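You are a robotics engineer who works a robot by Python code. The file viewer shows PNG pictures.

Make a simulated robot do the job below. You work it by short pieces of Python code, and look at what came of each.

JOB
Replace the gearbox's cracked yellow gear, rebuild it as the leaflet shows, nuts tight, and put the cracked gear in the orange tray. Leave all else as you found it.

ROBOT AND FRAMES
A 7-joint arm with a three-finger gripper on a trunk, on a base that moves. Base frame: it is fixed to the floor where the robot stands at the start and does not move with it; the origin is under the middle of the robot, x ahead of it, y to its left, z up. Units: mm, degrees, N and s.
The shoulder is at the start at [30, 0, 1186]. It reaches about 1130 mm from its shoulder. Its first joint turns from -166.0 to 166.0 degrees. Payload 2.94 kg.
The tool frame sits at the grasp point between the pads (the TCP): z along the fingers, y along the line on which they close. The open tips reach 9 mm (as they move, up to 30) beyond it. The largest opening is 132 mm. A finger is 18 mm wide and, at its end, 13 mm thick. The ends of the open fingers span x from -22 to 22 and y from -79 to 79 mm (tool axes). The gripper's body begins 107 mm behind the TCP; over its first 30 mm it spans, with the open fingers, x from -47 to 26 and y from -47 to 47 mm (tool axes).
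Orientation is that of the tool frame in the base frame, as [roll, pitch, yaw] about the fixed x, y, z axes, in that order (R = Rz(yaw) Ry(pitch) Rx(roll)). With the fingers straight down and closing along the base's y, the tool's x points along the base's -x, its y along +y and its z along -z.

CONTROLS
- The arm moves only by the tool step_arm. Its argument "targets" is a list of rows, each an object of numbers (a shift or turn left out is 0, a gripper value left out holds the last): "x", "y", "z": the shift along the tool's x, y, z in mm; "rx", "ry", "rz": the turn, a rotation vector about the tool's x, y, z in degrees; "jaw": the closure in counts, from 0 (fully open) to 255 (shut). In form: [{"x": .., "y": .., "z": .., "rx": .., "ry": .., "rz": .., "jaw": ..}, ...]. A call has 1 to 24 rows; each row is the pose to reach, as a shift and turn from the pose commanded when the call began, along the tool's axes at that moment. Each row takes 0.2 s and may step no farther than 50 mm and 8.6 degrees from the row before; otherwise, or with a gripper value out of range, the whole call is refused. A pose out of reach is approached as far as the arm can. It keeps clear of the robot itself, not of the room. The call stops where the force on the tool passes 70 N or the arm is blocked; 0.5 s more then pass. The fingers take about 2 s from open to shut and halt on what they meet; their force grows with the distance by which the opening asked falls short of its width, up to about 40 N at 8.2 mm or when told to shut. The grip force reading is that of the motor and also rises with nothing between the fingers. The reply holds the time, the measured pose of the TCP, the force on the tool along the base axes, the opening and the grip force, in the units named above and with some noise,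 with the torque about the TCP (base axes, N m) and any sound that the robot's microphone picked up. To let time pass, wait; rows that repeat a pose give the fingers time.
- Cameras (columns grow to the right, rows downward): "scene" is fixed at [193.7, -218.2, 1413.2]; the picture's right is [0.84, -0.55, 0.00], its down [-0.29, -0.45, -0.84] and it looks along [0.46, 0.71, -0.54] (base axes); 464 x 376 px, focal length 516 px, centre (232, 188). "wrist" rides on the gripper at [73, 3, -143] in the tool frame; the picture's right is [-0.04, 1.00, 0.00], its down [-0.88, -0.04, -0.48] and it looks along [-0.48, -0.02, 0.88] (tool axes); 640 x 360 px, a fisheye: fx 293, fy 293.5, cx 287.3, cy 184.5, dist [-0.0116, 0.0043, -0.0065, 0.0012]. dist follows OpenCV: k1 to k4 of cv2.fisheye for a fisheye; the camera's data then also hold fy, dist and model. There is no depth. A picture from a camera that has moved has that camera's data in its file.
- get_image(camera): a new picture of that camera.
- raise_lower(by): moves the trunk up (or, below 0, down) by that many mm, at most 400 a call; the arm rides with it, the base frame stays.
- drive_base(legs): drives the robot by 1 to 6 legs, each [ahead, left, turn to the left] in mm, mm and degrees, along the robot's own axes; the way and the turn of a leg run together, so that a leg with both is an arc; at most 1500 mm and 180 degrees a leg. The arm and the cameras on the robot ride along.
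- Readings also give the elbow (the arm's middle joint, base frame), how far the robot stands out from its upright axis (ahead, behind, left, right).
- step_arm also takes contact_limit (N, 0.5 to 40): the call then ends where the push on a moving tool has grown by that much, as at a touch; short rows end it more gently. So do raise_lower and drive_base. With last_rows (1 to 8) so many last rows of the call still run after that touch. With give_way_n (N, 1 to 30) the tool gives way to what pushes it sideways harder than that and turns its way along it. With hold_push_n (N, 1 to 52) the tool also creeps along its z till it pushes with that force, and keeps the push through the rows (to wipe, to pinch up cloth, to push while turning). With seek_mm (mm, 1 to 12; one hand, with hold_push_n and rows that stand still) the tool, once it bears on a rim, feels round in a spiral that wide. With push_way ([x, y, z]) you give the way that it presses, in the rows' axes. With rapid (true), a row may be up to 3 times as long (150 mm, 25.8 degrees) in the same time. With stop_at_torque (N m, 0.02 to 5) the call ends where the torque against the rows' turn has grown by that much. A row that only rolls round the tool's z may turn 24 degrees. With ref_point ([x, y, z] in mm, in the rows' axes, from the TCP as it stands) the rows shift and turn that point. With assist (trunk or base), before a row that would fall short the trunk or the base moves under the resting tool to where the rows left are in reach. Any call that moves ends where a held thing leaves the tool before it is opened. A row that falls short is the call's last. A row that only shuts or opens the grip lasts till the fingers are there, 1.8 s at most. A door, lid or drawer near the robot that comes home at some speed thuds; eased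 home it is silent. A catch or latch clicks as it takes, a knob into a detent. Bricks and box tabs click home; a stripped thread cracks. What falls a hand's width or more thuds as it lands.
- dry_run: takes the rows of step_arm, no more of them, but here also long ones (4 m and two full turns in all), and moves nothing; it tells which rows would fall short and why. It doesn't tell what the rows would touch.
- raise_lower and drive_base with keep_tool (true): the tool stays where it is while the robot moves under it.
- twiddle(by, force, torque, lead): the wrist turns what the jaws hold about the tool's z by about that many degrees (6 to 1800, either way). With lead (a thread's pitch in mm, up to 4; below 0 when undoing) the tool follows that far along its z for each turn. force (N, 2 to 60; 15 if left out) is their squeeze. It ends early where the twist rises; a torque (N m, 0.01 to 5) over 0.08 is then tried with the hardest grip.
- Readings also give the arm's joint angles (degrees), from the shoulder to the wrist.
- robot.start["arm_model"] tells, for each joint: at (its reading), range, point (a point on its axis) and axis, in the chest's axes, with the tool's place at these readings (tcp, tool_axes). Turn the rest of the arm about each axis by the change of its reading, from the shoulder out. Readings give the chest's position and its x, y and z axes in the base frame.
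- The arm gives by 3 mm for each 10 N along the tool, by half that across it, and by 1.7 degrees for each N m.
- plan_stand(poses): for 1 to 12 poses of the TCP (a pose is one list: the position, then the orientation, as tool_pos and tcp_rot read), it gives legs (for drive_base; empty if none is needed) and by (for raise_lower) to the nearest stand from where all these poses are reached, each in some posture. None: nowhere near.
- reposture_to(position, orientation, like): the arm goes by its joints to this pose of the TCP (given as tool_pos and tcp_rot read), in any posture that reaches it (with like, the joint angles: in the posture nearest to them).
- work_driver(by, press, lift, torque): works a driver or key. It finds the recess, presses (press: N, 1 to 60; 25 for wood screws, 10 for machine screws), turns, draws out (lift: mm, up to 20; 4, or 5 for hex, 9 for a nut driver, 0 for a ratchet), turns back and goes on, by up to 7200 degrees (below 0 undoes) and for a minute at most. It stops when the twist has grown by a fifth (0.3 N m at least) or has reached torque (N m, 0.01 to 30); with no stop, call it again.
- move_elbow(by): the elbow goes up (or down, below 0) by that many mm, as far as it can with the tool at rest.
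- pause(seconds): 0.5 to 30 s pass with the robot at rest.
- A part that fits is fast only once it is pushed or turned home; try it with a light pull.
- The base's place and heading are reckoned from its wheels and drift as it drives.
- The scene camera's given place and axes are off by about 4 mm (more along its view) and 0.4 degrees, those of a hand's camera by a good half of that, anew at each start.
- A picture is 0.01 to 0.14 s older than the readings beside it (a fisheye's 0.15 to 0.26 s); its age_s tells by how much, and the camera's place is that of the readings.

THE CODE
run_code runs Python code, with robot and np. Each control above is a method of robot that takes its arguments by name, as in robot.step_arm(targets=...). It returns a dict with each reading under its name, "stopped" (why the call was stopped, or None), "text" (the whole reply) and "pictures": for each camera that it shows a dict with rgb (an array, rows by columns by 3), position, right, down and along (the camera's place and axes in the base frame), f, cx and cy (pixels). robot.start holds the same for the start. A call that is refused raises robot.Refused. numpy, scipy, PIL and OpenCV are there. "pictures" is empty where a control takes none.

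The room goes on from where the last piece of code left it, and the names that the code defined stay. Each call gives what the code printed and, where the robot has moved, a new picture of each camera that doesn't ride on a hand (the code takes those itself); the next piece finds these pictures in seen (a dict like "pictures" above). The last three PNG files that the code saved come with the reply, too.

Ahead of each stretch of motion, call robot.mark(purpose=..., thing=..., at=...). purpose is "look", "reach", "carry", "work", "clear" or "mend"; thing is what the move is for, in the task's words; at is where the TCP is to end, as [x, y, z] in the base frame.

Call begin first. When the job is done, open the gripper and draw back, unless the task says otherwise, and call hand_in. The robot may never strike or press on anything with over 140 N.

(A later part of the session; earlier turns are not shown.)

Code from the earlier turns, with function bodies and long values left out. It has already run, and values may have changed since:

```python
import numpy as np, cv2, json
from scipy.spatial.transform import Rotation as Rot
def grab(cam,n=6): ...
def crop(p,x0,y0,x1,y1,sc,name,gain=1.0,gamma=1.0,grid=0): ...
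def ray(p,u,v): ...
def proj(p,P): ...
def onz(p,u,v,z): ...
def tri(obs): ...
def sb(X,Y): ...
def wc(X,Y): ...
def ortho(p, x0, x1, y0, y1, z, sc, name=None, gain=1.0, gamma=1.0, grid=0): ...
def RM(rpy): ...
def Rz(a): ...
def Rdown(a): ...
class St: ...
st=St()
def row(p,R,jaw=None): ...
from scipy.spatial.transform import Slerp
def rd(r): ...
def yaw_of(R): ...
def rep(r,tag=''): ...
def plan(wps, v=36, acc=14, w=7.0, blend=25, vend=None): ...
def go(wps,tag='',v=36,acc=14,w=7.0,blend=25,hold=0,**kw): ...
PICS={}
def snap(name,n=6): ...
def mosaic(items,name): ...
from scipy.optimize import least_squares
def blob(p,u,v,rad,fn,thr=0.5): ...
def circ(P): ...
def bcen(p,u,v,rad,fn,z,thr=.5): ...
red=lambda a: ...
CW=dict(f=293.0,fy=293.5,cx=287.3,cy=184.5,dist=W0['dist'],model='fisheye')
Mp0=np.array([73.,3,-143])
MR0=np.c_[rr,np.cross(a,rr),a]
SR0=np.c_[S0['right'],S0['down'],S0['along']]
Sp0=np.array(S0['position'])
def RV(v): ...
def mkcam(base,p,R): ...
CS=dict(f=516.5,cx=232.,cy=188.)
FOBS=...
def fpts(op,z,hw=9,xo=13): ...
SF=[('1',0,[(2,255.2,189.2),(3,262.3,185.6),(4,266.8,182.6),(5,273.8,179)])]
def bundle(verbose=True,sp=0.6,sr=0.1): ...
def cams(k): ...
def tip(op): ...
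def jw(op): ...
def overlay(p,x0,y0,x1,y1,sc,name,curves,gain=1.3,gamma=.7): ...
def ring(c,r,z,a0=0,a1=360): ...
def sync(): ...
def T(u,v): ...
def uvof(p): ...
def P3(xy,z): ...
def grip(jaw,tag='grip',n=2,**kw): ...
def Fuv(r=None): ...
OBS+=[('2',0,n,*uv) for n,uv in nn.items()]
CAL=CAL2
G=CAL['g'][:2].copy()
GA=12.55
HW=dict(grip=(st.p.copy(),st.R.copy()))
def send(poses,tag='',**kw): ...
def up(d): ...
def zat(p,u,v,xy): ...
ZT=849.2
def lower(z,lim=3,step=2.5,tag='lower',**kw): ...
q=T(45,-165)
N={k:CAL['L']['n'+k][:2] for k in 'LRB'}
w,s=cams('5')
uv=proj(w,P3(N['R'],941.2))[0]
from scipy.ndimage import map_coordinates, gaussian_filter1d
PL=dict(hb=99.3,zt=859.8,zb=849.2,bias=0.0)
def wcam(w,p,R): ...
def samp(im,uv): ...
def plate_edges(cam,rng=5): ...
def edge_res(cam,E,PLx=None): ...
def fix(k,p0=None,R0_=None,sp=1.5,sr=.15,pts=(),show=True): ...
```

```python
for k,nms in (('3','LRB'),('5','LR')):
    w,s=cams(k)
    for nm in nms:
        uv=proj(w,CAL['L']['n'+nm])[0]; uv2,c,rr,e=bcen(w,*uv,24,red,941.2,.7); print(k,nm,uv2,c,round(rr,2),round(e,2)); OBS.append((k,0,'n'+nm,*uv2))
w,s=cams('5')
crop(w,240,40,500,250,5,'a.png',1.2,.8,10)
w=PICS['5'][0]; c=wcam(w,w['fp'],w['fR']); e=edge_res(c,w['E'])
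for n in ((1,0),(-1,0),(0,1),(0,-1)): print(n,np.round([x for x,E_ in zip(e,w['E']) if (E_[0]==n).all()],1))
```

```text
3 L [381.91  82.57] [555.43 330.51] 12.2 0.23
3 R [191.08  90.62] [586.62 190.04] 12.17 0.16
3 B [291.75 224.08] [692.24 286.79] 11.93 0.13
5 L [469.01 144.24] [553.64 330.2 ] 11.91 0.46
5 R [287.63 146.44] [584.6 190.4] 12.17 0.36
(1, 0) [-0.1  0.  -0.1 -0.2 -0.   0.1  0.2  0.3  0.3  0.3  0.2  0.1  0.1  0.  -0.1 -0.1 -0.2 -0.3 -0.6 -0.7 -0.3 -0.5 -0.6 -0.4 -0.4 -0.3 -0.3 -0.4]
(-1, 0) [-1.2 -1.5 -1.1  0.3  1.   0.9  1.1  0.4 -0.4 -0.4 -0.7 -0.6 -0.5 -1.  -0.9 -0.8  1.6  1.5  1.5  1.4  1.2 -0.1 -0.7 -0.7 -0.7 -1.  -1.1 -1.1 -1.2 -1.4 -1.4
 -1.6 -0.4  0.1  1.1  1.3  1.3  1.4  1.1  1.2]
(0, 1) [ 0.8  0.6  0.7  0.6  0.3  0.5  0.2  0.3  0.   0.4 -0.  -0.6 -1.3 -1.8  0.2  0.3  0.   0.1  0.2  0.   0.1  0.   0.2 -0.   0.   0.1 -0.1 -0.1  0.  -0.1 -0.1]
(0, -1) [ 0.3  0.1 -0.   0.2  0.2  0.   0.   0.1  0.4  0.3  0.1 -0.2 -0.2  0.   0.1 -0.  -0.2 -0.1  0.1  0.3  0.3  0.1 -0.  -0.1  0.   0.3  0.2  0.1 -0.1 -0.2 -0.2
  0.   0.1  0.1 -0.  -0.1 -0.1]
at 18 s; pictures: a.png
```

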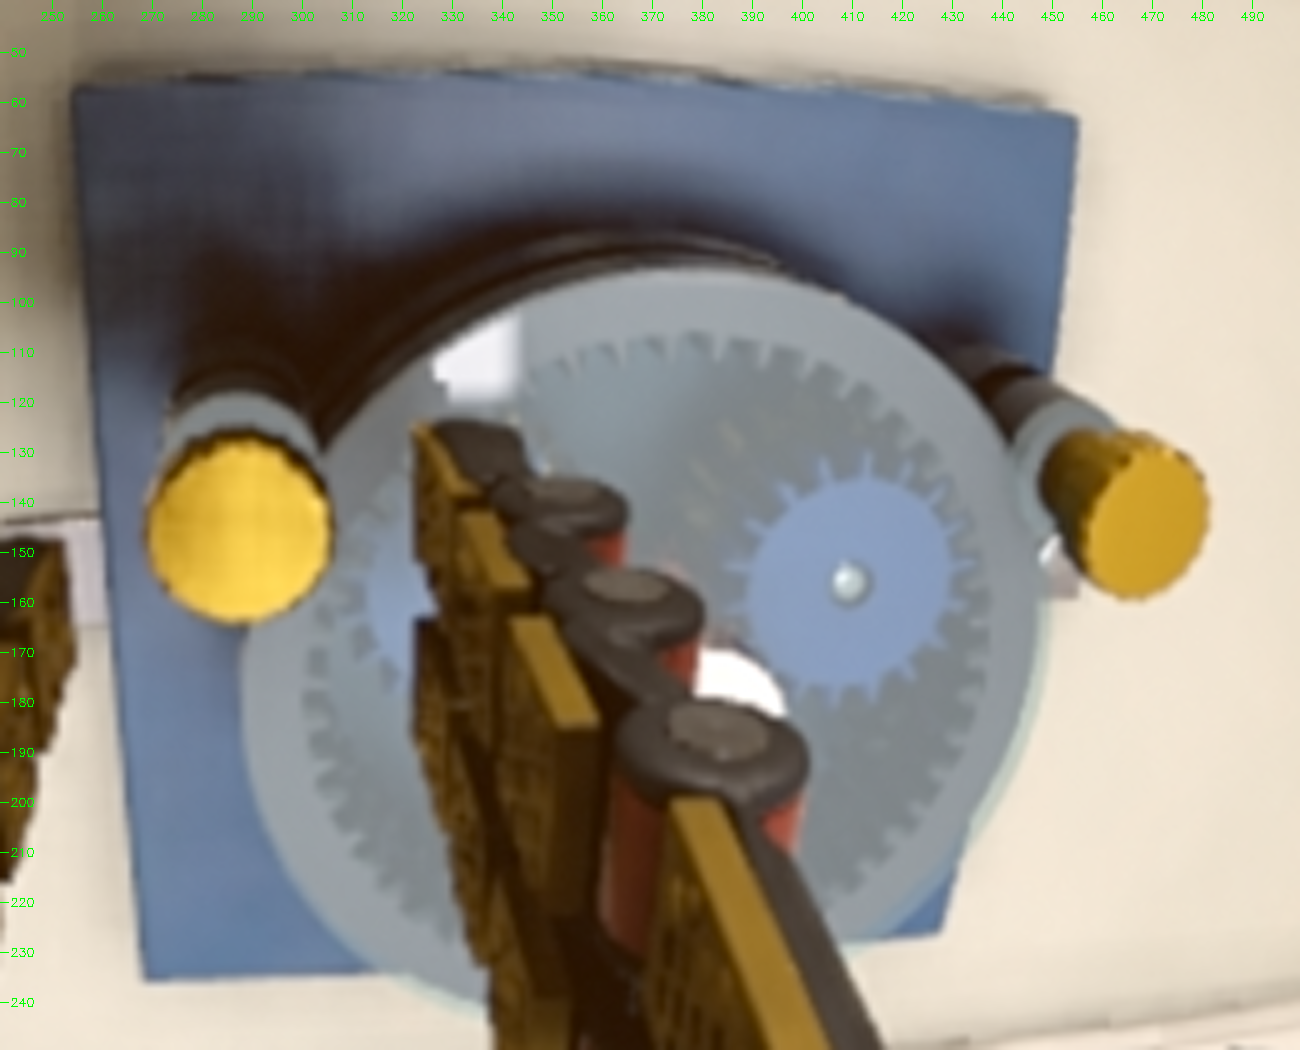

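```python
def plate_edges(cam,rng=5):
    im=np.asarray(cam['rgb'],float); out=[]; hb=PL['hb']; cu=uvof(cam['position'])
    for nrm in ((1,0),(-1,0),(0,1),(0,-1)):
        n=np.array(nrm,float); t=np.array([-n[1],n[0]]); vis=cu@n>hb-2; z=PL['zt']
        for s_ in np.arange(-94,95,3.):
            if nrm[0]==0 and abs(s_)<20: continue
            q=n*hb+t*s_; P=P3(T(*q),z); uv=proj(cam,[P,P3(T(*(q+t)),z),P3(T(*(q+n)),z),P3(T(*(q-n*5)),z),P3(T(*(q+n*5)),ZT if vis else z)])
            if not(8<uv[0,0]<600 and 6<uv[0,1]<318): continue
            tt=uv[1]-uv[0]; nn_=np.array([-tt[1],tt[0]]); nn_/=np.linalg.norm(nn_)
            if nn_@(uv[2]-uv[0])<0: nn_=-nn_
            ds=np.arange(-rng-3,rng+3.01,.25); pr=samp(im,uv[0]+ds[:,None]*nn_); sig=(pr[:,0]-pr[:,2]) if vis else pr[:,0]
            g=gaussian_filter1d(sig,2,order=1); g[:12]=0; g[-12:]=0; k=np.argmax(g)
            if k<=12 or k>=len(ds)-13: continue
            i,o=samp(im,uv[3:5])
            if not(o[0]>95 and o[2]>.62*o[0] and o[0]>o[2] and i[2]>i[0]+8 and g[k]>(1 if vis else 3)): continue
            kk=ds[k]+.25*.5*(g[k-1]-g[k+1])/(g[k-1]-2*g[k]+g[k+1])
            out.append((n,t*s_,vis,uv[0]+kk*nn_,nn_))
    return out
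def edge_res(cam,E,PLx=None,Gx=None,GAx=None):
    PLx=PLx or PL; Gx=G if Gx is None else Gx; GAx=GA if GAx is None else GAx
    Q=np.array([n*PLx['hb']+q for n,q,vis,uv,nn_ in E])@Rz(GAx)[:2,:2].T+Gx; vis=np.array([e[2] for e in E])
    P=np.c_[Q,np.full(len(Q),PLx['zt'])]
    return (((proj(cam,P)-np.array([e[3] for e in E]))*np.array([e[4] for e in E])).sum(1)-np.where(vis,PLx.get('bv',0),PLx['bias']))*np.where(vis,.5,1)
OBS+=[('5',0,'pL',409.3,156),('3',0,'pR',248.8,105.9),('5',0,'sp',171.4,243.3)]
for k in '012345': fix(k,show=False)
def bundle2(keys,verbose=True,sp=1.0,sr=0.12):
    O=[o for o in OBS if o[0] in keys and not o[2].startswith('c')]; free=sorted({o[2] for o in O}-{'nL','nR','nB','wh','pL','pR','pB'})
    O+=[o for o in OBS if o[1]==1 and o[2].startswith('c')]
    def unpack(x):
        d={}; d['Mp']=Mp0+x[0:3]; d['MR']=RV(x[3:6])@MR0; d['Sp']=Sp0+x[6:9]; d['SR']=RV(x[9:12])@SR0
        gx,gy,ga,rn,zn,zw,rp,zp,ap,hb,zb,hw,xo,b1,b2=x[12:27]; L={}
        for n,a in (('nB',0),('nL',120),('nR',240)):
            L[n]=np.array([gx+rn*np.cos(np.radians(ga+a)),gy+rn*np.sin(np.radians(ga+a)),zn]); L['p'+n[1]]=np.array([gx+rp*np.cos(np.radians(ap+a)),gy+rp*np.sin(np.radians(ap+a)),zp])
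        for n,a in (('cBL',45),('cFL',135),('cFR',225),('cBR',315)): L[n]=np.array([gx+hb*2**.5*np.cos(np.radians(ga+a)),gy+hb*2**.5*np.sin(np.radians(ga+a)),zb])
        L['wh']=np.array([gx,gy,zw]); i=27; d['hw']=hw; d['xo']=xo; d['PL']=dict(hb=hb,zt=zb,bias=b1,bv=b2)
        d['fz']=x[i:i+len(FOBS)]; i+=len(FOBS); d['e']={}
        for k in keys: d['e'][k]=x[i:i+6]; i+=6
        for n in free: L[n]=x[i:i+3]; i+=3
        d['L']=L; d['g']=x[12:27]; return d
    def res(x,show=False):
        d=unpack(x); o=[x[0:3]/2,x[3:6]/.25,x[6:9]/4,x[9:12]/.4,[(d['hw']-9)/.5,(d['xo']-13)/.5,(d['fz'][1]-9)/.7],x[25:27]/.6]
        sc=mkcam(CS,d['Sp'],d['SR']); TT={}; C={}
        for k in keys:
            e=d['e'][k]; w=PICS[k][0]; TT[k]=(w['tp']+e[:3],RV(e[3:])@w['tR']); o+= [e[:3]/sp,e[3:]/sr]
            C[k]=mkcam(CW,TT[k][0]+TT[k][1]@d['Mp'],TT[k][1]@d['MR'])
            if len(w.get('E',[])):
                e=edge_res(C[k],w['E'],d['PL'],x[12:14],x[14]); o.append(e/.7)
                if show: print(k,'edge rms %.2f'%np.sqrt(np.median(e**2)),len(e))
        for k,c,n,u,v in O:
            e=proj(sc if c else C[k],d['L'][n])[0]-[u,v]; o.append(e/.4)
            if show and np.abs(e).max()>.7: print(k,c,n,e)
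        tc=mkcam(CW,d['Mp'],d['MR'])
        for (op,uv),z in zip(FOBS,d['fz']):
            e=proj(tc,fpts(op,z,d['hw'],d['xo']))-uv; o.append(e.ravel()/.5)
        for k,fi,l in SF:
            P=fpts(FOBS[fi][0],d['fz'][fi],d['hw'],d['xo'])@TT[k][1].T+TT[k][0]
            for j,u,v in l: o.append((proj(sc,P[j])[0]-[u,v])/.7)
        return np.concatenate([np.ravel(q) for q in o])
    x0=np.r_[np.zeros(12),610,269,12.5,83,941,956,37.5,911,13,99,860,9,13,0,0,[20]*len(FOBS),np.zeros(6*len(keys))]
    for n in free: x0=np.r_[x0,tri([(PICS[k][c],u,v) for k,c,m,u,v in O if m==n])[0]]
    so=least_squares(res,x0); so=least_squares(res,so.x,loss='soft_l1'); d=unpack(so.x); sd=np.sqrt(np.diag(np.linalg.inv(so.jac.T@so.jac)))
    if verbose:
        res(so.x,True); print('mount',so.x[:6],sd[:6]); print('scene',so.x[6:12],'fz',d['fz']); print('g',d['g'],'\nsd',sd[12:27])
        for k in keys: print(k,d['e'][k],PICS[k][0]['tp']+d['e'][k][:3])
        print({k:v for k,v in d['L'].items() if k[0]!='c'})
    return d
CAL3=bundle2(list('012345'))
```

```text
0 edge rms 0.07 179
1 edge rms 0.22 135
2 edge rms 0.16 122
3 edge rms 0.18 133
4 edge rms 0.08 48
5 edge rms 0.10 144
1 0 wh [0.04 1.3 ]
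mount [ 0.66 -0.58  2.66 -0.   -0.13 -0.22] [0.3  0.31 0.85 0.07 0.09 0.11]
scene [ 1.66 -0.53 -4.49 -0.15  0.02 -0.11] fz [27.9   8.69]
g [610.17 269.36  12.42  82.86 941.59 957.14  37.5  911.5   12.53  99.34 860.95   8.97  12.83  -0.21  -0.13] 
sd [0.75 0.55 0.12 0.31 1.21 1.32 0.19 1.3  0.24 0.44 1.39 0.11 0.13 0.24 0.28]
0 [-0.22  0.37  0.31  0.04  0.06  0.03] [ 417.18  273.87 1096.61]
1 [ 0.98 -1.32  0.35  0.02  0.03 -0.19] [ 601.58  267.78 1026.15]
2 [-0.97  0.16 -0.54  0.02  0.01  0.03] [610.03 268.46 974.96]
3 [-1.44  0.14  0.23  0.05 -0.07  0.04] [ 610.06  268.74 1015.03]
4 [ 0.56 -0.04 -0.5  -0.05 -0.01 -0.04] [691.66 118.76 885.6 ]
5 [ 0.5   0.23  0.27 -0.02 -0.05  0.03] [586.2  190.83 989.37]
{'nB': array([691.09, 287.18, 941.59]), 'pB': array([646.77, 277.49, 911.5 ]), 'nL': array([554.28, 330.52, 941.59]), 'pL': array([584.82, 296.99, 911.5 ]), 'nR': array([585.15, 190.37, 941.59]), 'pR': array([598.91, 233.59, 911.5 ]), 'wh': array([610.17, 269.36, 957.14]), 'sp': array([767.12,  73.6 , 859.87])}
at 18 s; pictures: none, as the robot has not moved
```

```python
CAL=CAL3; G=CAL['g'][:2].copy(); GA=12.45; PL=dict(CAL['PL']); ZT=849.6
eu=np.array([np.cos(np.radians(GA)),np.sin(np.radians(GA))]); ev=np.array([-eu[1],eu[0]]); RG=Rdown(GA)
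N={k:CAL['L']['n'+k][:2] for k in 'LRB'}
for k in '012345':
    w=PICS[k][0]; w['fp']=w['tp']+CAL['e'][k][:3]; w['fR']=RV(CAL['e'][k][3:])@w['tR']
def cams(k):
    w,s=PICS[k]; return wcam(w,w.get('fp',w['tp']),w.get('fR',w['tR'])),mkcam(s,CAL['Sp'],CAL['SR'])
HW['true_grip']=PICS['2'][0]['fp'].copy(); HW['true_put']=PICS['4'][0]['fp'].copy()
st.p=PICS['5'][0]['fp'].copy(); print(yaw_of(st.R),yaw_of(PICS['5'][0]['fR']),Rot.from_matrix(st.R@PICS['5'][0]['fR'].T).as_rotvec(degrees=True))
go([(P3(N['R'],975),RG,jw(35)),(P3(N['R'],961),RG,jw(33))],'down',v=18,acc=10)
robot.mark(purpose='work',thing='right nut',at=[*N['R'],966])
r=robot.twiddle(by=-1440,force=30,torque=0.8,lead=-1.25); rd(r); rep(r,'tw'); print(r['text'])
w,s=snap('6'); w,s=cams('6')
crop(w,0,0,640,360,2,'a.png',1.1,.85)
crop(s,250,190,360,310,9,'b.png',1.6,.6,10)
```

```text
12.516970883601376 12.431770115911734 [-0.06  0.03  0.09]
down t 20.2 pos [585.4 188.9 959.9] cmd [585.15 190.37 961.  ] yaw 12.5 rerr [ 0.04 -0.2   0.05] F [0.2, -0.4, 0.3] T [-0.03, 0.01, -0.04] open 33.8 ff 0.1 stop: None
   > joints allow a turn about the tool's z of: [160.0, -170.0]
tw t 81.3 pos [583.8 190.2 965.3] cmd [585.15 190.37 961.  ] yaw 162.4 rerr [  0.64  -0.84 149.94] F [0.1, -0.2, 0.3] T [-0.01, -0.03, 0.0] open 38.4 ff 0.0 stop: None
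   > mean force: [0.18, -0.01, -0.12]
   > fingers rolled: -870.0
   > strokes: 6
t: 81.3
tool_pos: [583.8, 190.2, 965.3]
tcp_rot: [-179.4, 0.5, -17.6]
ft_force: [0.1, -0.2, 0.3]
mean force: [0.18, -0.01, -0.12]
ft_torque: [-0.01, -0.03, 0.0]
opening: 38.4
finger_force: 0.0
joint angles: [-18.5, 18.0, 32.0, 87.0, 1.2, 42.8, -144.7]
elbow: [284.8, 88.2, 1513.8]
trunk travel left (down, up): [-250.0, 290.0]
robot x, y, heading: [1.0, 0.2, 0.1]
stands out: [678.0, 270.0, 276.0, 270.0]
chest position: [5.8, 2.7, 1184.4]
chest axes: [[1.0, 0.0, -0.0048], [0.0, 1.0, -0.0023], [0.0048, 0.0023, 1.0]]
fingers rolled: -870.0
strokes: 6
at 81 s; pictures: scene, a.png, b.png
```

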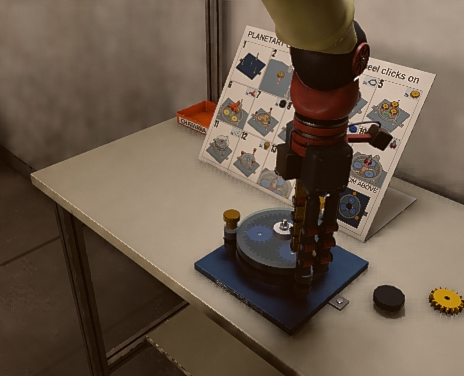

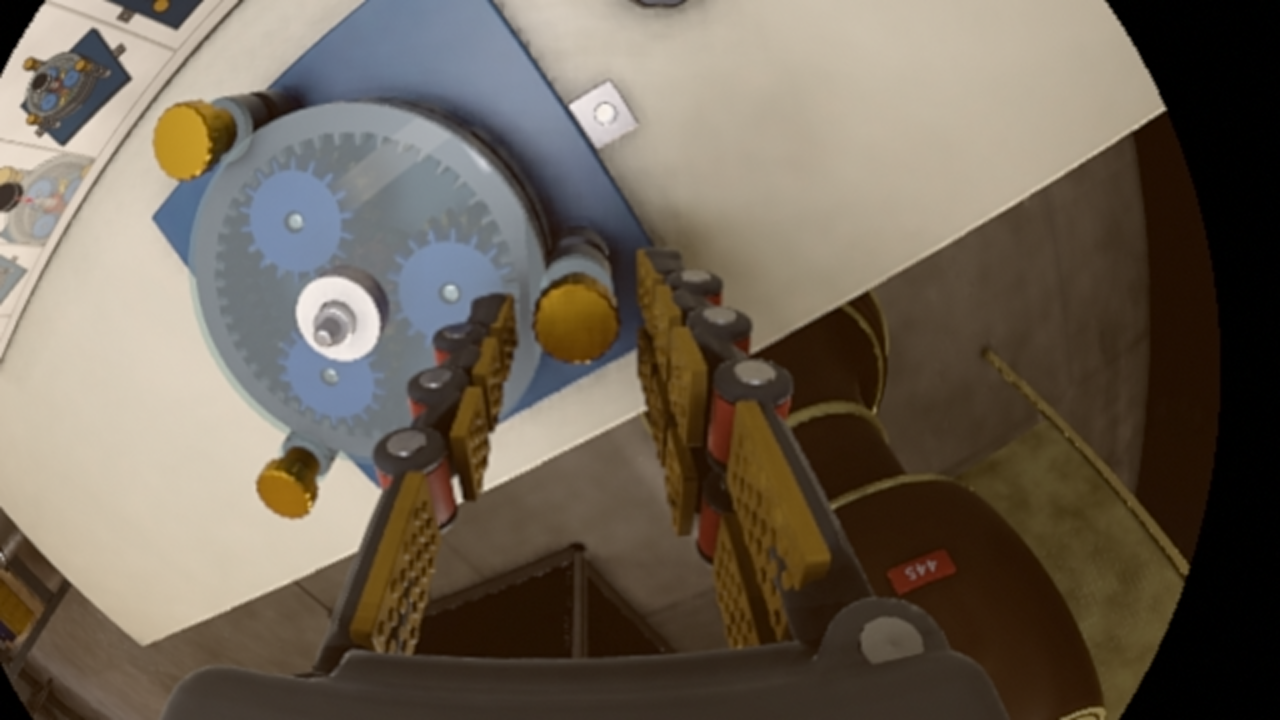

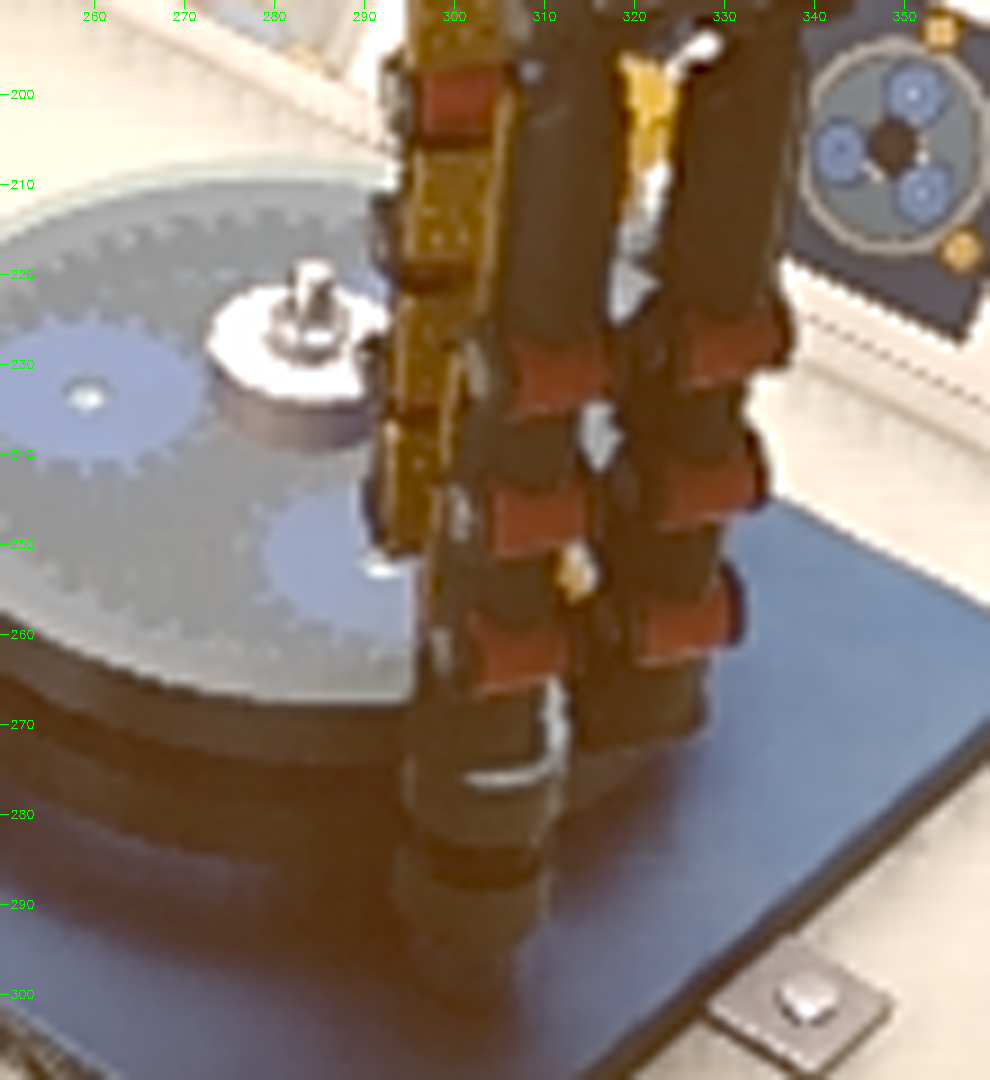

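```python
p,R=fix('6'); w,s=cams('6')
print('tilt',R[:,2])
for nm in 'RLB':
    uv=proj(w,P3(N[nm],943))[0]; uv2,c,rr,e=bcen(w,*uv,26,red,941.6,.6); print(nm,uv2,c,N[nm],round(rr,2),round(e,2),'z',zat(w,*uv2,N[nm]))
overlay(w,60,30,340,270,5,'a.png',[(ring(N['R'],12,945),(0,255,0)),(ring(N['L'],12,941.6),(0,255,0)),(ring(N['B'],12,941.6),(0,255,0)),(ring(G,15,930),(0,255,0))],1.2,.8)
crop(w,140,120,205,190,16,'b.png',1.0,1.2,5)
```

```text
fix 6 n 85 [np.int64(23), np.int64(19), np.int64(22), np.int64(21)] rms 0.15 p [583.71 190.49 966.6 ] d [-0.09  0.29  1.3  -0.29 -0.01 -0.13] sd [0.39 0.43 0.36]
tilt [-0.    0.01 -1.  ]
R [287.69 160.36] [584.24 190.67] [585.15 190.37] 13.11 0.59 z 943.7125284533595
L [141.25 246.38] [554.58 330.34] [554.28 330.52] 12.63 0.82 z 941.3325840173492
B [90.98 69.78] [690.96 287.02] [691.09 287.18] 12.77 0.93 z 941.3515668864375
at 81 s; pictures: a.png, b.png
```

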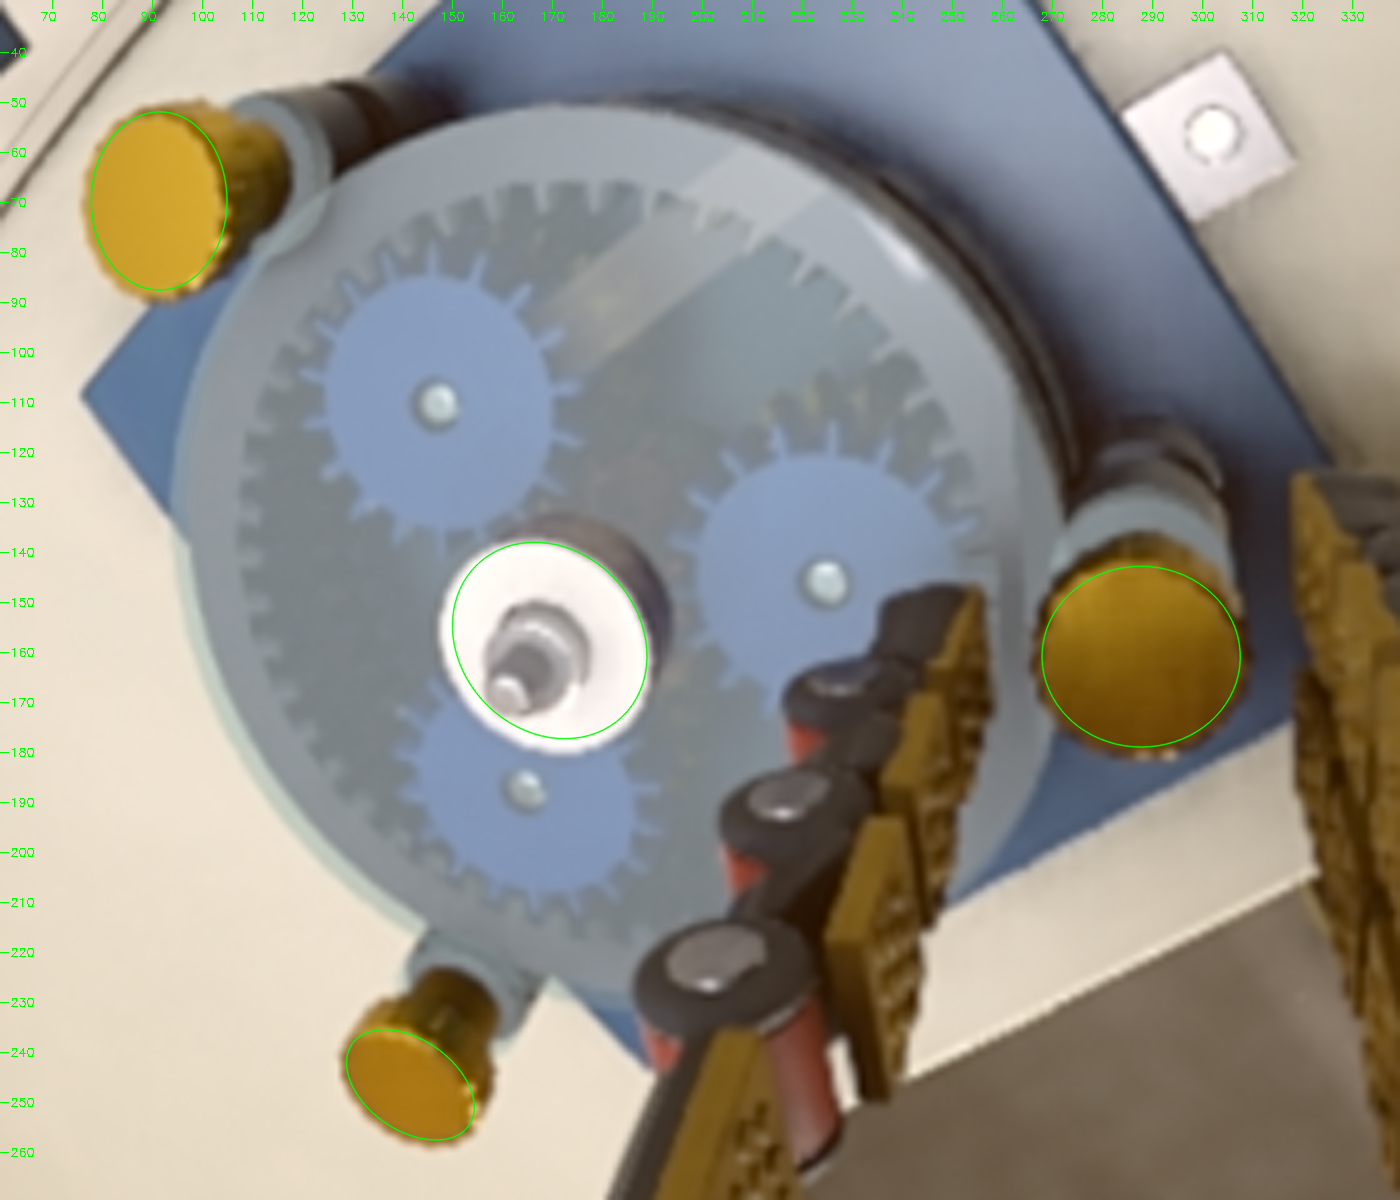

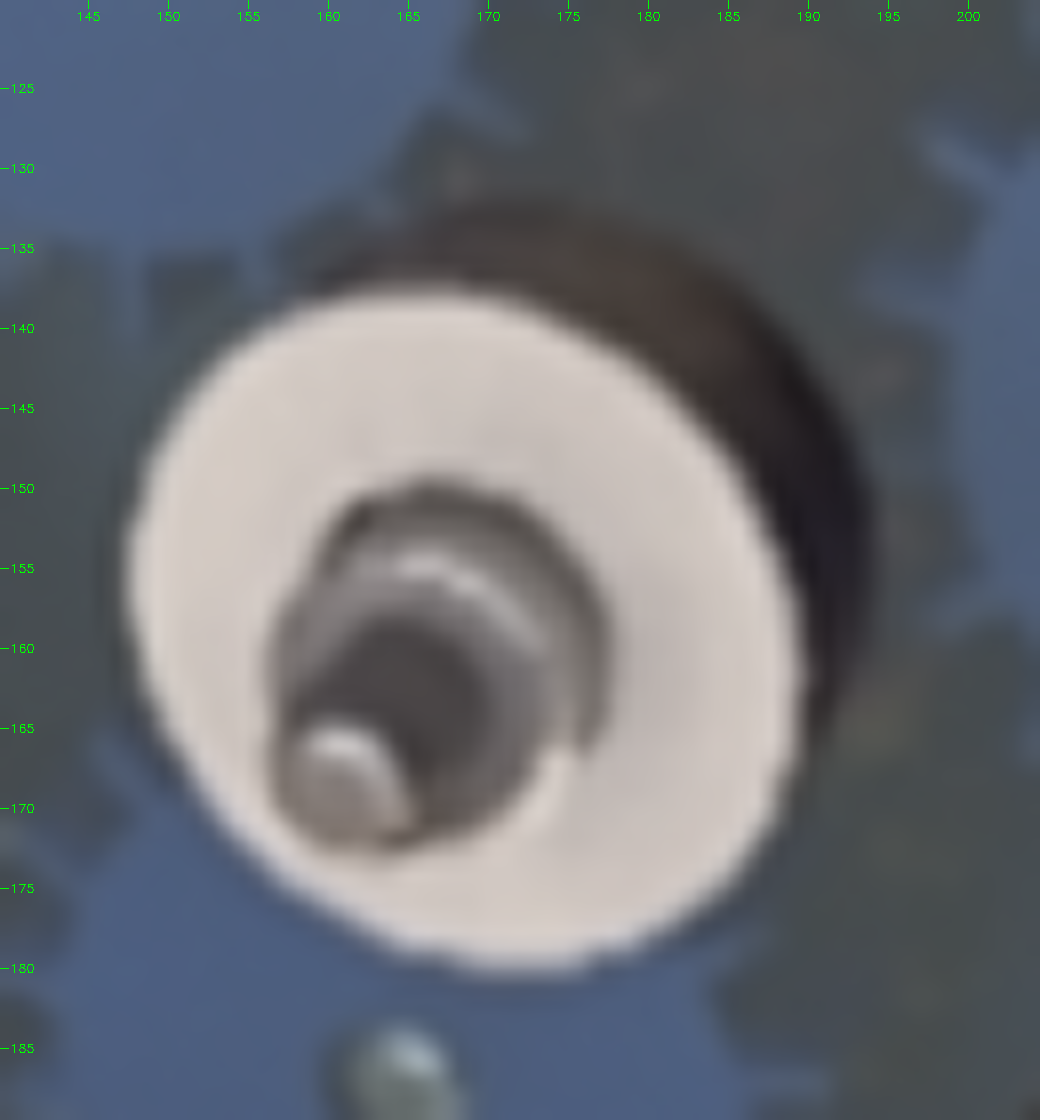

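```python
def usefix(k): st.p=PICS[k][0]['fp'].copy(); st.R=PICS[k][0]['fR'].copy()
usefix('6'); st.jaw=jw(38)
def spin(p,yaw0,yaw1,jaw=None,tag='spin'):
    # first row squares the hand up, the others only roll
    n=int(np.ceil(abs(yaw1-yaw0-np.sign(yaw1-yaw0)*6)/22)); ys=np.linspace(yaw0+np.sign(yaw1-yaw0)*6,yaw1,n+1)
    return send([(np.array(p,float),Rdown(y),jaw) for y in ys],tag)
spin(P3(N['R'],964.7),162.3,GA,jw(33))
r=robot.twiddle(by=-1440,force=20,lead=-1.5); rd(r); rep(r,'tw')
w,s=snap('7'); fix('7'); w,s=cams('7')
crop(w,0,0,640,360,2,'a.png',1.1,.85)
crop(s,250,190,360,310,9,'b.png',1.6,.6,10)
```

```text
spin t 83.3 pos [585.1 189.  962.3] cmd [585.15 190.37 964.7 ] yaw 12.4 rerr [-0.08 -0.12 -0.05] F [0.0, 0.0, 1.0] T [-0.02, 0.03, 0.01] open 33.5 ff 0.1 stop: None
   > joints allow a turn about the tool's z of: [160.0, -170.0]
tw t 103.8 pos [586.  189.1 967.9] cmd [585.15 190.37 964.7 ] yaw 162.9 rerr [  0.82   0.1  150.45] F [0.0, 0.1, -0.7] T [-0.01, 0.01, -0.02] open 25.4 ff 39.6 stop: it has come off its thread and is still held
   > fingers rolled: -330.0
   > strokes: 3
   > stopped: it has come off its thread and is still held
fix 7 n 81 [np.int64(24), np.int64(14), np.int64(23), np.int64(20)] rms 0.16 p [586.44 190.06 969.78] d [ 0.44  0.96  1.88 -0.15 -0.02 -0.18] sd [0.4  0.41 0.44]
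at 104 s; pictures: scene, a.png, b.png
```

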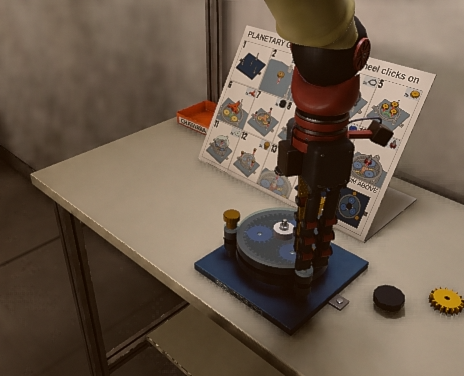

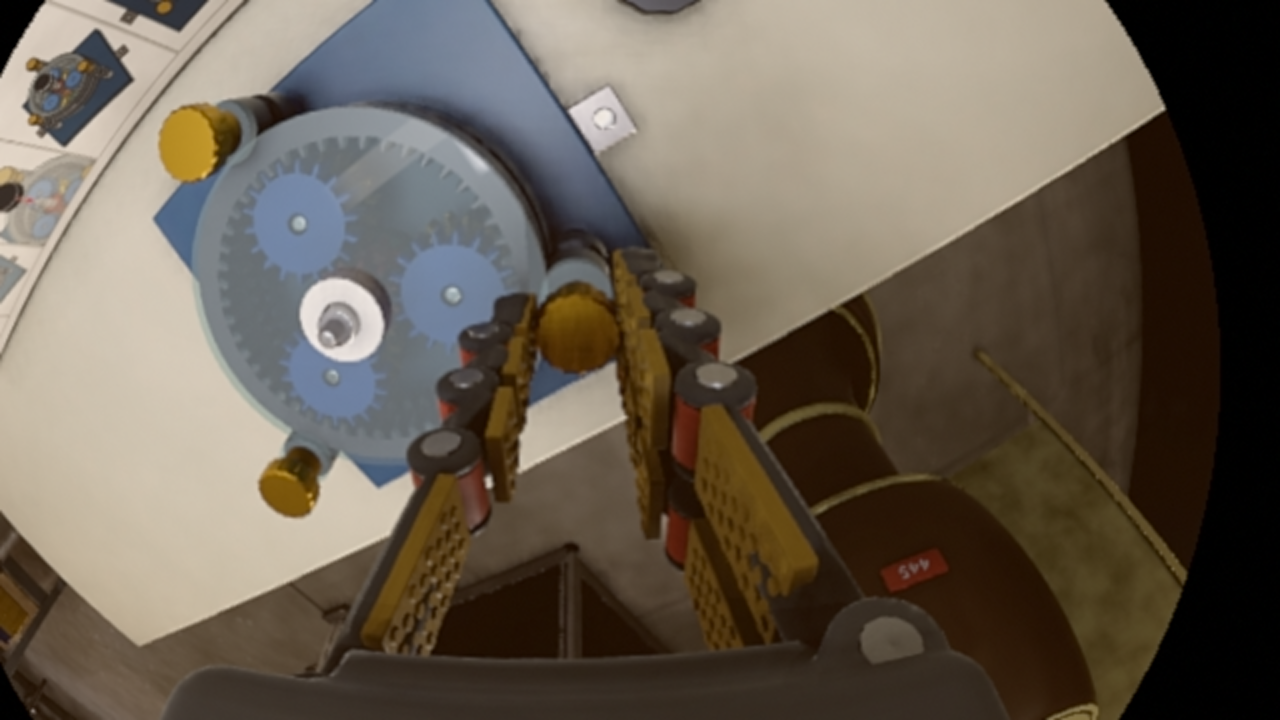

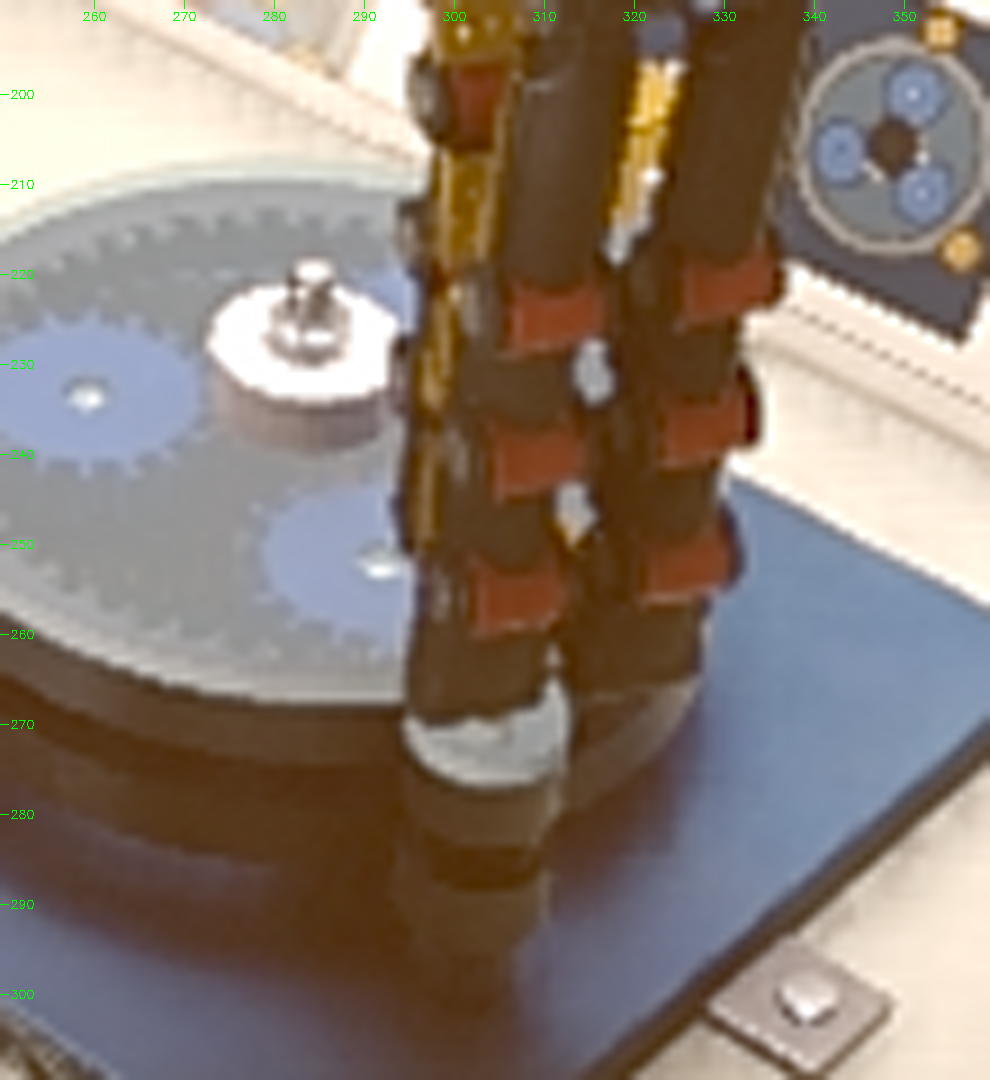

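```python
usefix('7'); st.jaw=None
def plan(wps,v=36,acc=14,w=7.0,blend=25):
    P=[st.p]+[np.array(q[0],float) for q in wps]; Rs=[st.R]
    for q in wps: Rs.append(q[1] if q[1] is not None else Rs[-1])
    useJ=any(len(q)>2 and q[2] is not None for q in wps)
    J=[st.jaw if st.jaw is not None else jw(st.last['opening'])]
    for q in wps: J.append(q[2] if len(q)>2 and q[2] is not None else J[-1])
    L=[max(np.linalg.norm(P[i+1]-P[i]),np.degrees(Rot.from_matrix(Rs[i].T@Rs[i+1]).magnitude())*v/w,abs(J[i+1]-J[i])*v/40,1e-3) for i in range(len(wps))]
    S=np.r_[0,np.cumsum(L)]; tot=S[-1]
    sl=Slerp(S,Rot.from_matrix(np.array(Rs))); PA=np.array(P)
    def lin(s): return np.array([np.interp(s,S,PA[:,k]) for k in range(3)])
    def pos(s):
        for i in range(1,len(S)-1):
            b=min(blend,L[i-1]/2,L[i]/2)
            if abs(s-S[i])<b:
                t=(s-S[i]+b)/(2*b); return (1-t)**2*lin(S[i]-b)+2*t*(1-t)*PA[i]+t*t*lin(S[i]+b)
        return lin(s)
    vp=min(v,np.sqrt(acc*tot)); ta=vp/acc; TT=tot/vp+ta; n=max(1,int(np.ceil(TT)))
    out=[]
    for k in range(1,n+1):
        t=TT*k/n
        s=.5*acc*t*t if t<ta else (tot-.5*acc*(TT-t)**2 if t>TT-ta else vp*(t-ta/2))
        s=min(max(s,0),tot)
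        out.append((pos(s),sl(s).as_matrix(),float(np.interp(s,S,J)) if useJ else None))
    return out
def intool(k,u,v,x=0.):
    # point of the pixel's ray on the tool plane x=const, in tool axes
    c=mkcam(CW,CAL['Mp'],CAL['MR']); o,d=ray(c,u,v); return o+d*(x-o[0])/d[0]
w,s=cams('7'); uv,c,rr,e=bcen(w,289,164,24,red,950,.6); print(uv,intool('7',*uv))
q=T(-95,-150); NUT={}
robot.mark(purpose='carry',thing='right nut',at=[*q,892])
go([(up(24),st.R),(P3(T(-85,-135),985),Rdown(125)),(P3(q,945),Rdown(102.45)),(P3(q,898),Rdown(102.45))],'carry',w=8)
r=lower(884,2.5,2.0)
w,s=snap('8'); fix('8'); w,s=cams('8')
crop(w,130,40,450,300,4,'a.png',1.2,.8,10)
```

```text
[291.72 162.44] [ 0.    2.25 23.06]
carry t 106.8 pos [548.4 102.6 895.9] cmd [549.74 102.41 898.  ] yaw 102.6 rerr [ 0.26 -0.25  0.15] F [-0.2, 0.1, -0.9] T [0.03, -0.03, -0.03] open 25.4 ff 40.0 stop: None
   > joints allow a turn about the tool's z of: [260.0, -80.0]
lower t 108.4 pos [549.4 101.5 889.5] cmd [549.74 102.41 889.5 ] yaw 102.7 rerr [ 0.24 -0.15  0.25] F [-1.1, 0.0, -0.8] T [0.01, 0.0, 0.0] open 25.4 ff 39.4 stop: stopped in row 6: the force on the tool changed by as much as was asked; the commanded pose now lies on the row's line, as far along as the tool got
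   > joints allow a turn about the tool's z of: [260.0, -80.0]
   > stopped in row 6: the force on the tool changed by as much as was asked; the commanded pose now lies on the row's line, as far along as the tool got
fix 8 n 102 [np.int64(31), np.int64(36), np.int64(0), np.int64(35)] rms 0.06 p [549.84 101.47 889.72] d [ 0.44 -0.03  0.22  0.02  0.03 -0.08] sd [0.34 0.34 0.52]
at 108 s; pictures: scene, a.png
```

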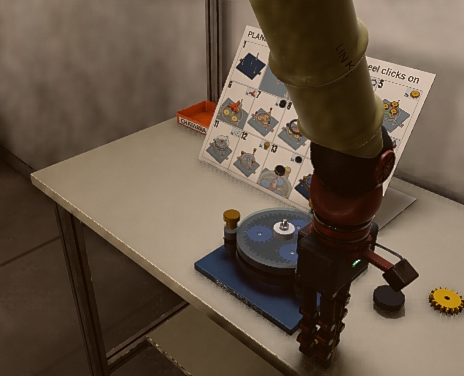

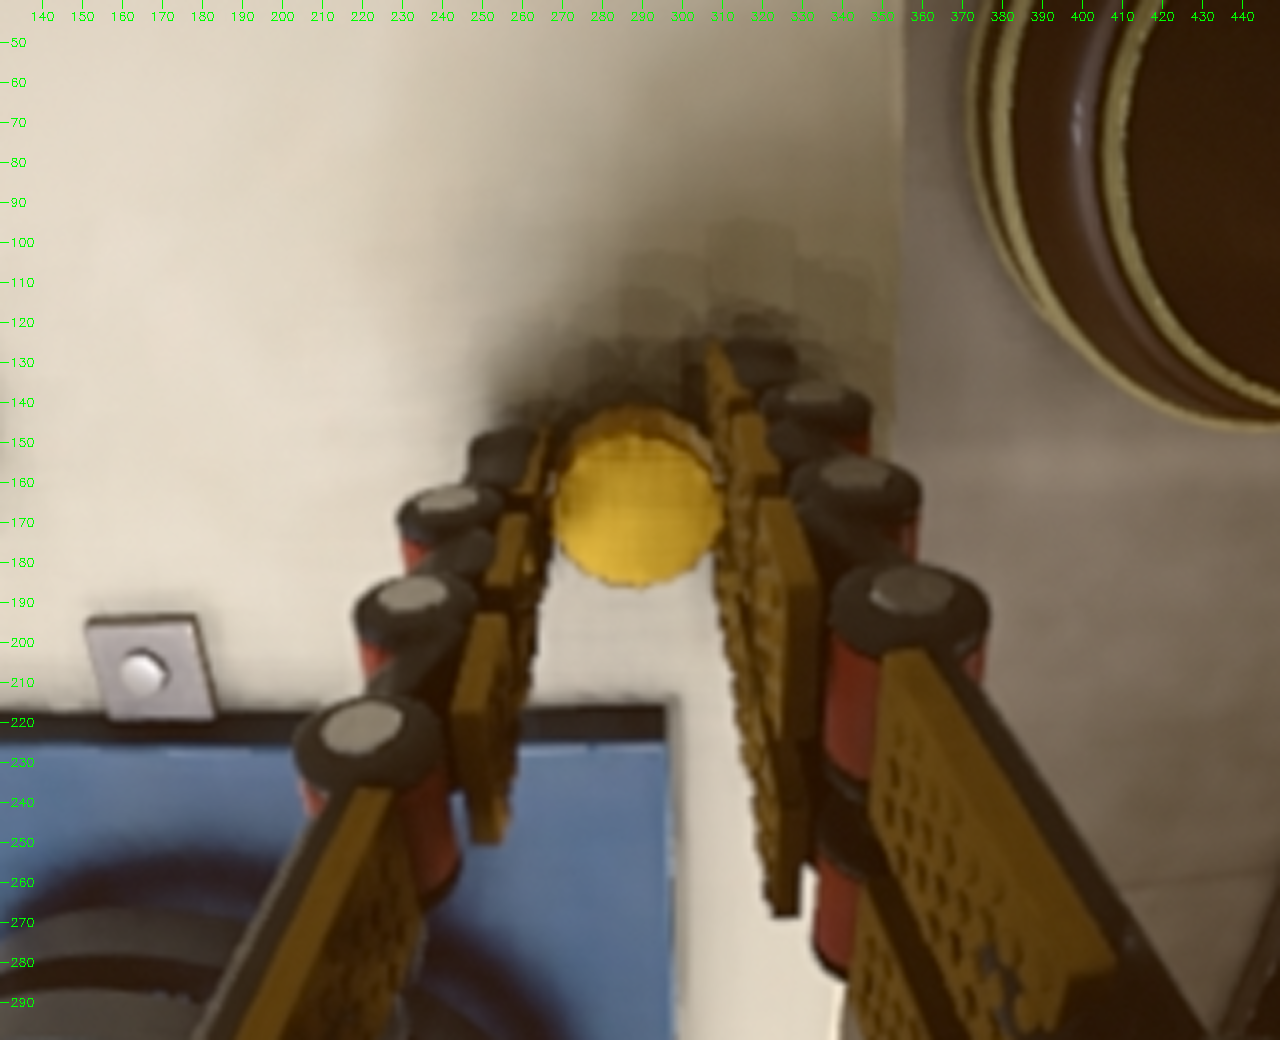

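```python
usefix('8'); NUT['R']=(st.p.copy(),st.R.copy())
robot.mark(purpose='clear',thing='right nut',at=list(up(30)))
grip(jw(35),'open',n=1)
robot.mark(purpose='reach',thing='back nut',at=[*N['B'],961])
go([(up(22),st.R),(P3(T(-80,-135),985),Rdown(80)),(P3(N['B'],988),RG)],'to nut',blend=35,w=8)
w,s=snap('9'); fix('9'); w,s=cams('9')
crop(w,0,0,640,360,2,'a.png',1.1,.85)
crop(s,260,230,440,376,6,'b.png',1.6,.6,10)
uv=proj(w,P3(N['B'],941.6))[0]; print(bcen(w,*uv,26,red,941.6,.7),N['B'])
```

```text
open t 109.1 pos [547.9 102.2 889.2] cmd [549.84 101.47 889.72] yaw 102.7 rerr [-0.12 -0.05  0.08] F [0.3, 0.5, -0.7] T [0.0, 0.02, 0.02] open 34.9 ff 0.1 stop: None
   > mean force: [-0.23, -0.12, -0.1]
   > joints allow a turn about the tool's z of: [260.0, -80.0]
to nut t 112.4 pos [690.2 287.7 986.9] cmd [691.09 287.18 988.  ] yaw 12.1 rerr [-0.12  0.08 -0.35] F [0.9, -0.2, -0.5] T [0.01, 0.03, 0.0] open 34.9 ff 0.1 stop: None
   > joints allow a turn about the tool's z of: [160.0, -180.0]
fix 9 n 94 [np.int64(36), np.int64(0), np.int64(28), np.int64(30)] rms 0.10 p [688.52 285.38 987.87] d [-1.68 -2.32  0.97 -0.09  0.07  0.82] sd [0.42 0.48 0.24]
(array([290.01, 152.3 ]), array([690.82, 287.11]), np.float64(12.12111226230937), np.float64(0.4792062803694692)) [691.09 287.18]
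at 112 s; pictures: scene, a.png, b.png
```

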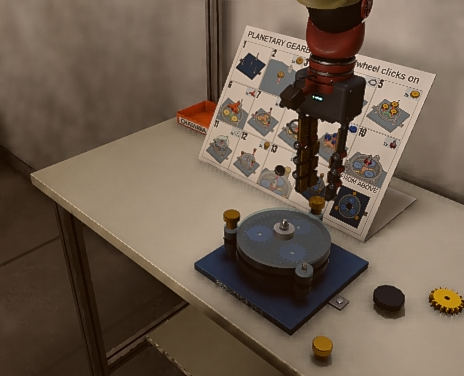

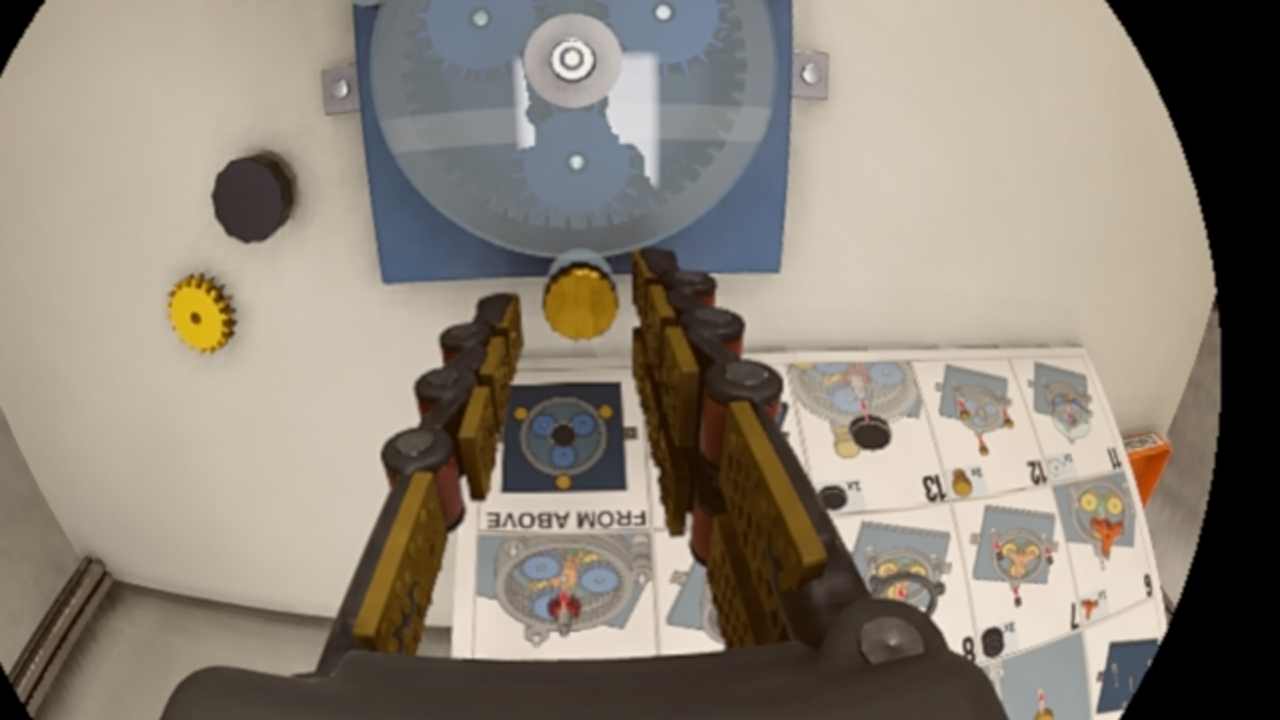

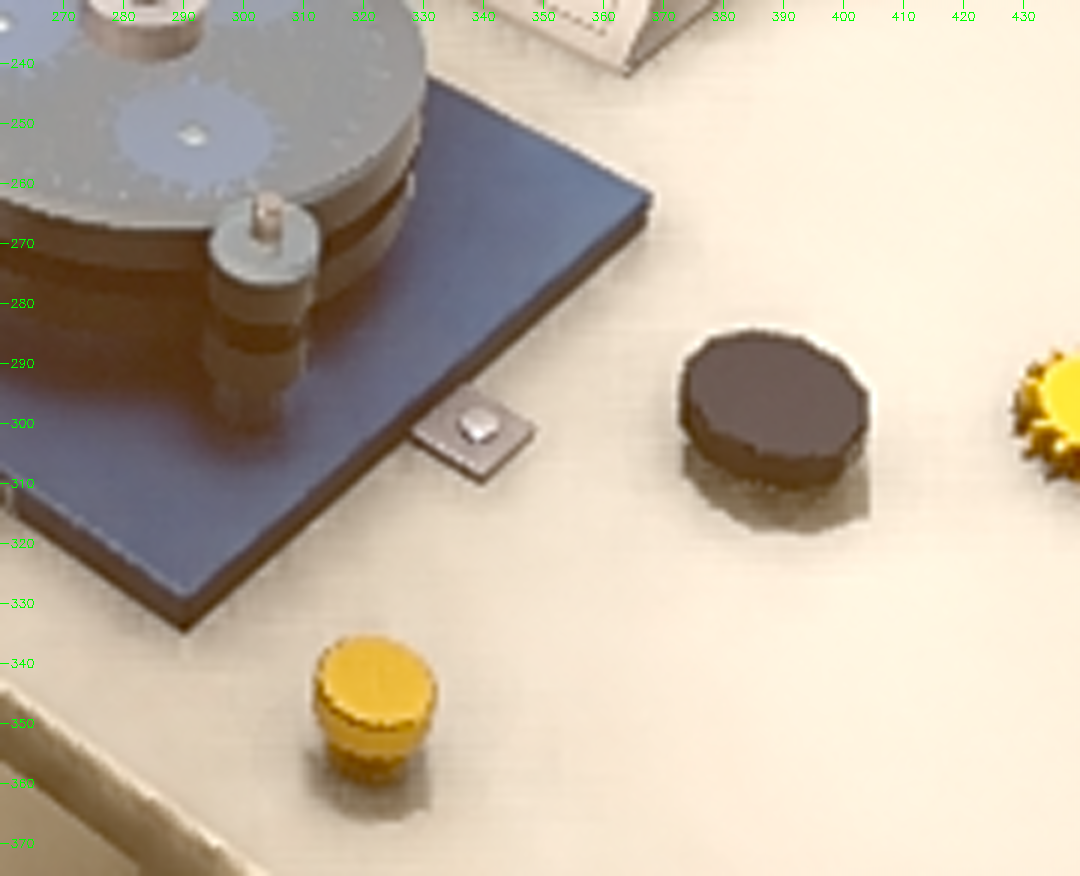

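```python
r=robot.pause(seconds=0.5); rd(r); rep(r)
w,s=snap('9'); fix('9'); w,s=cams('9')
uv=proj(w,P3(N['B'],941.6))[0]; print(bcen(w,*uv,26,red,941.6,.7),N['B'])
print('stud top',zat(s,304.2,262.8,N['R']),'ear top',zat(s,303.6,269.6,N['R']))
crop(w,230,255,340,330,12,'a.png',1.1,1.0)
crop(w,385,170,585,330,7,'b.png',1.1,1.0)
crop(s,290,252,320,305,20,'c.png',1.5,.7,5)
```

```text
t 112.9 pos [690.1 287.6 987. ] cmd [691.09 287.18 988.  ] yaw 12.1 rerr [ 0.14 -0.17 -0.35] F [-0.3, -0.3, -0.1] T [0.0, -0.01, -0.01] open 34.9 ff 0.0 stop: None
   > mean force: [0.39, 0.05, -0.05]
fix 9 n 91 [np.int64(34), np.int64(0), np.int64(27), np.int64(30)] rms 0.08 p [689.6  287.23 987.9 ] d [-0.5  -0.37  0.9  -0.    0.03 -0.03] sd [0.38 0.39 0.24]
(array([287.32, 150.  ]), array([690.81, 287.09]), np.float64(12.103518485975721), np.float64(0.3683415473776982)) [691.09 287.18]
stud top 928.6755168283921 ear top 916.0600309384916
at 113 s; pictures: scene, a.png, b.png, c.png
```

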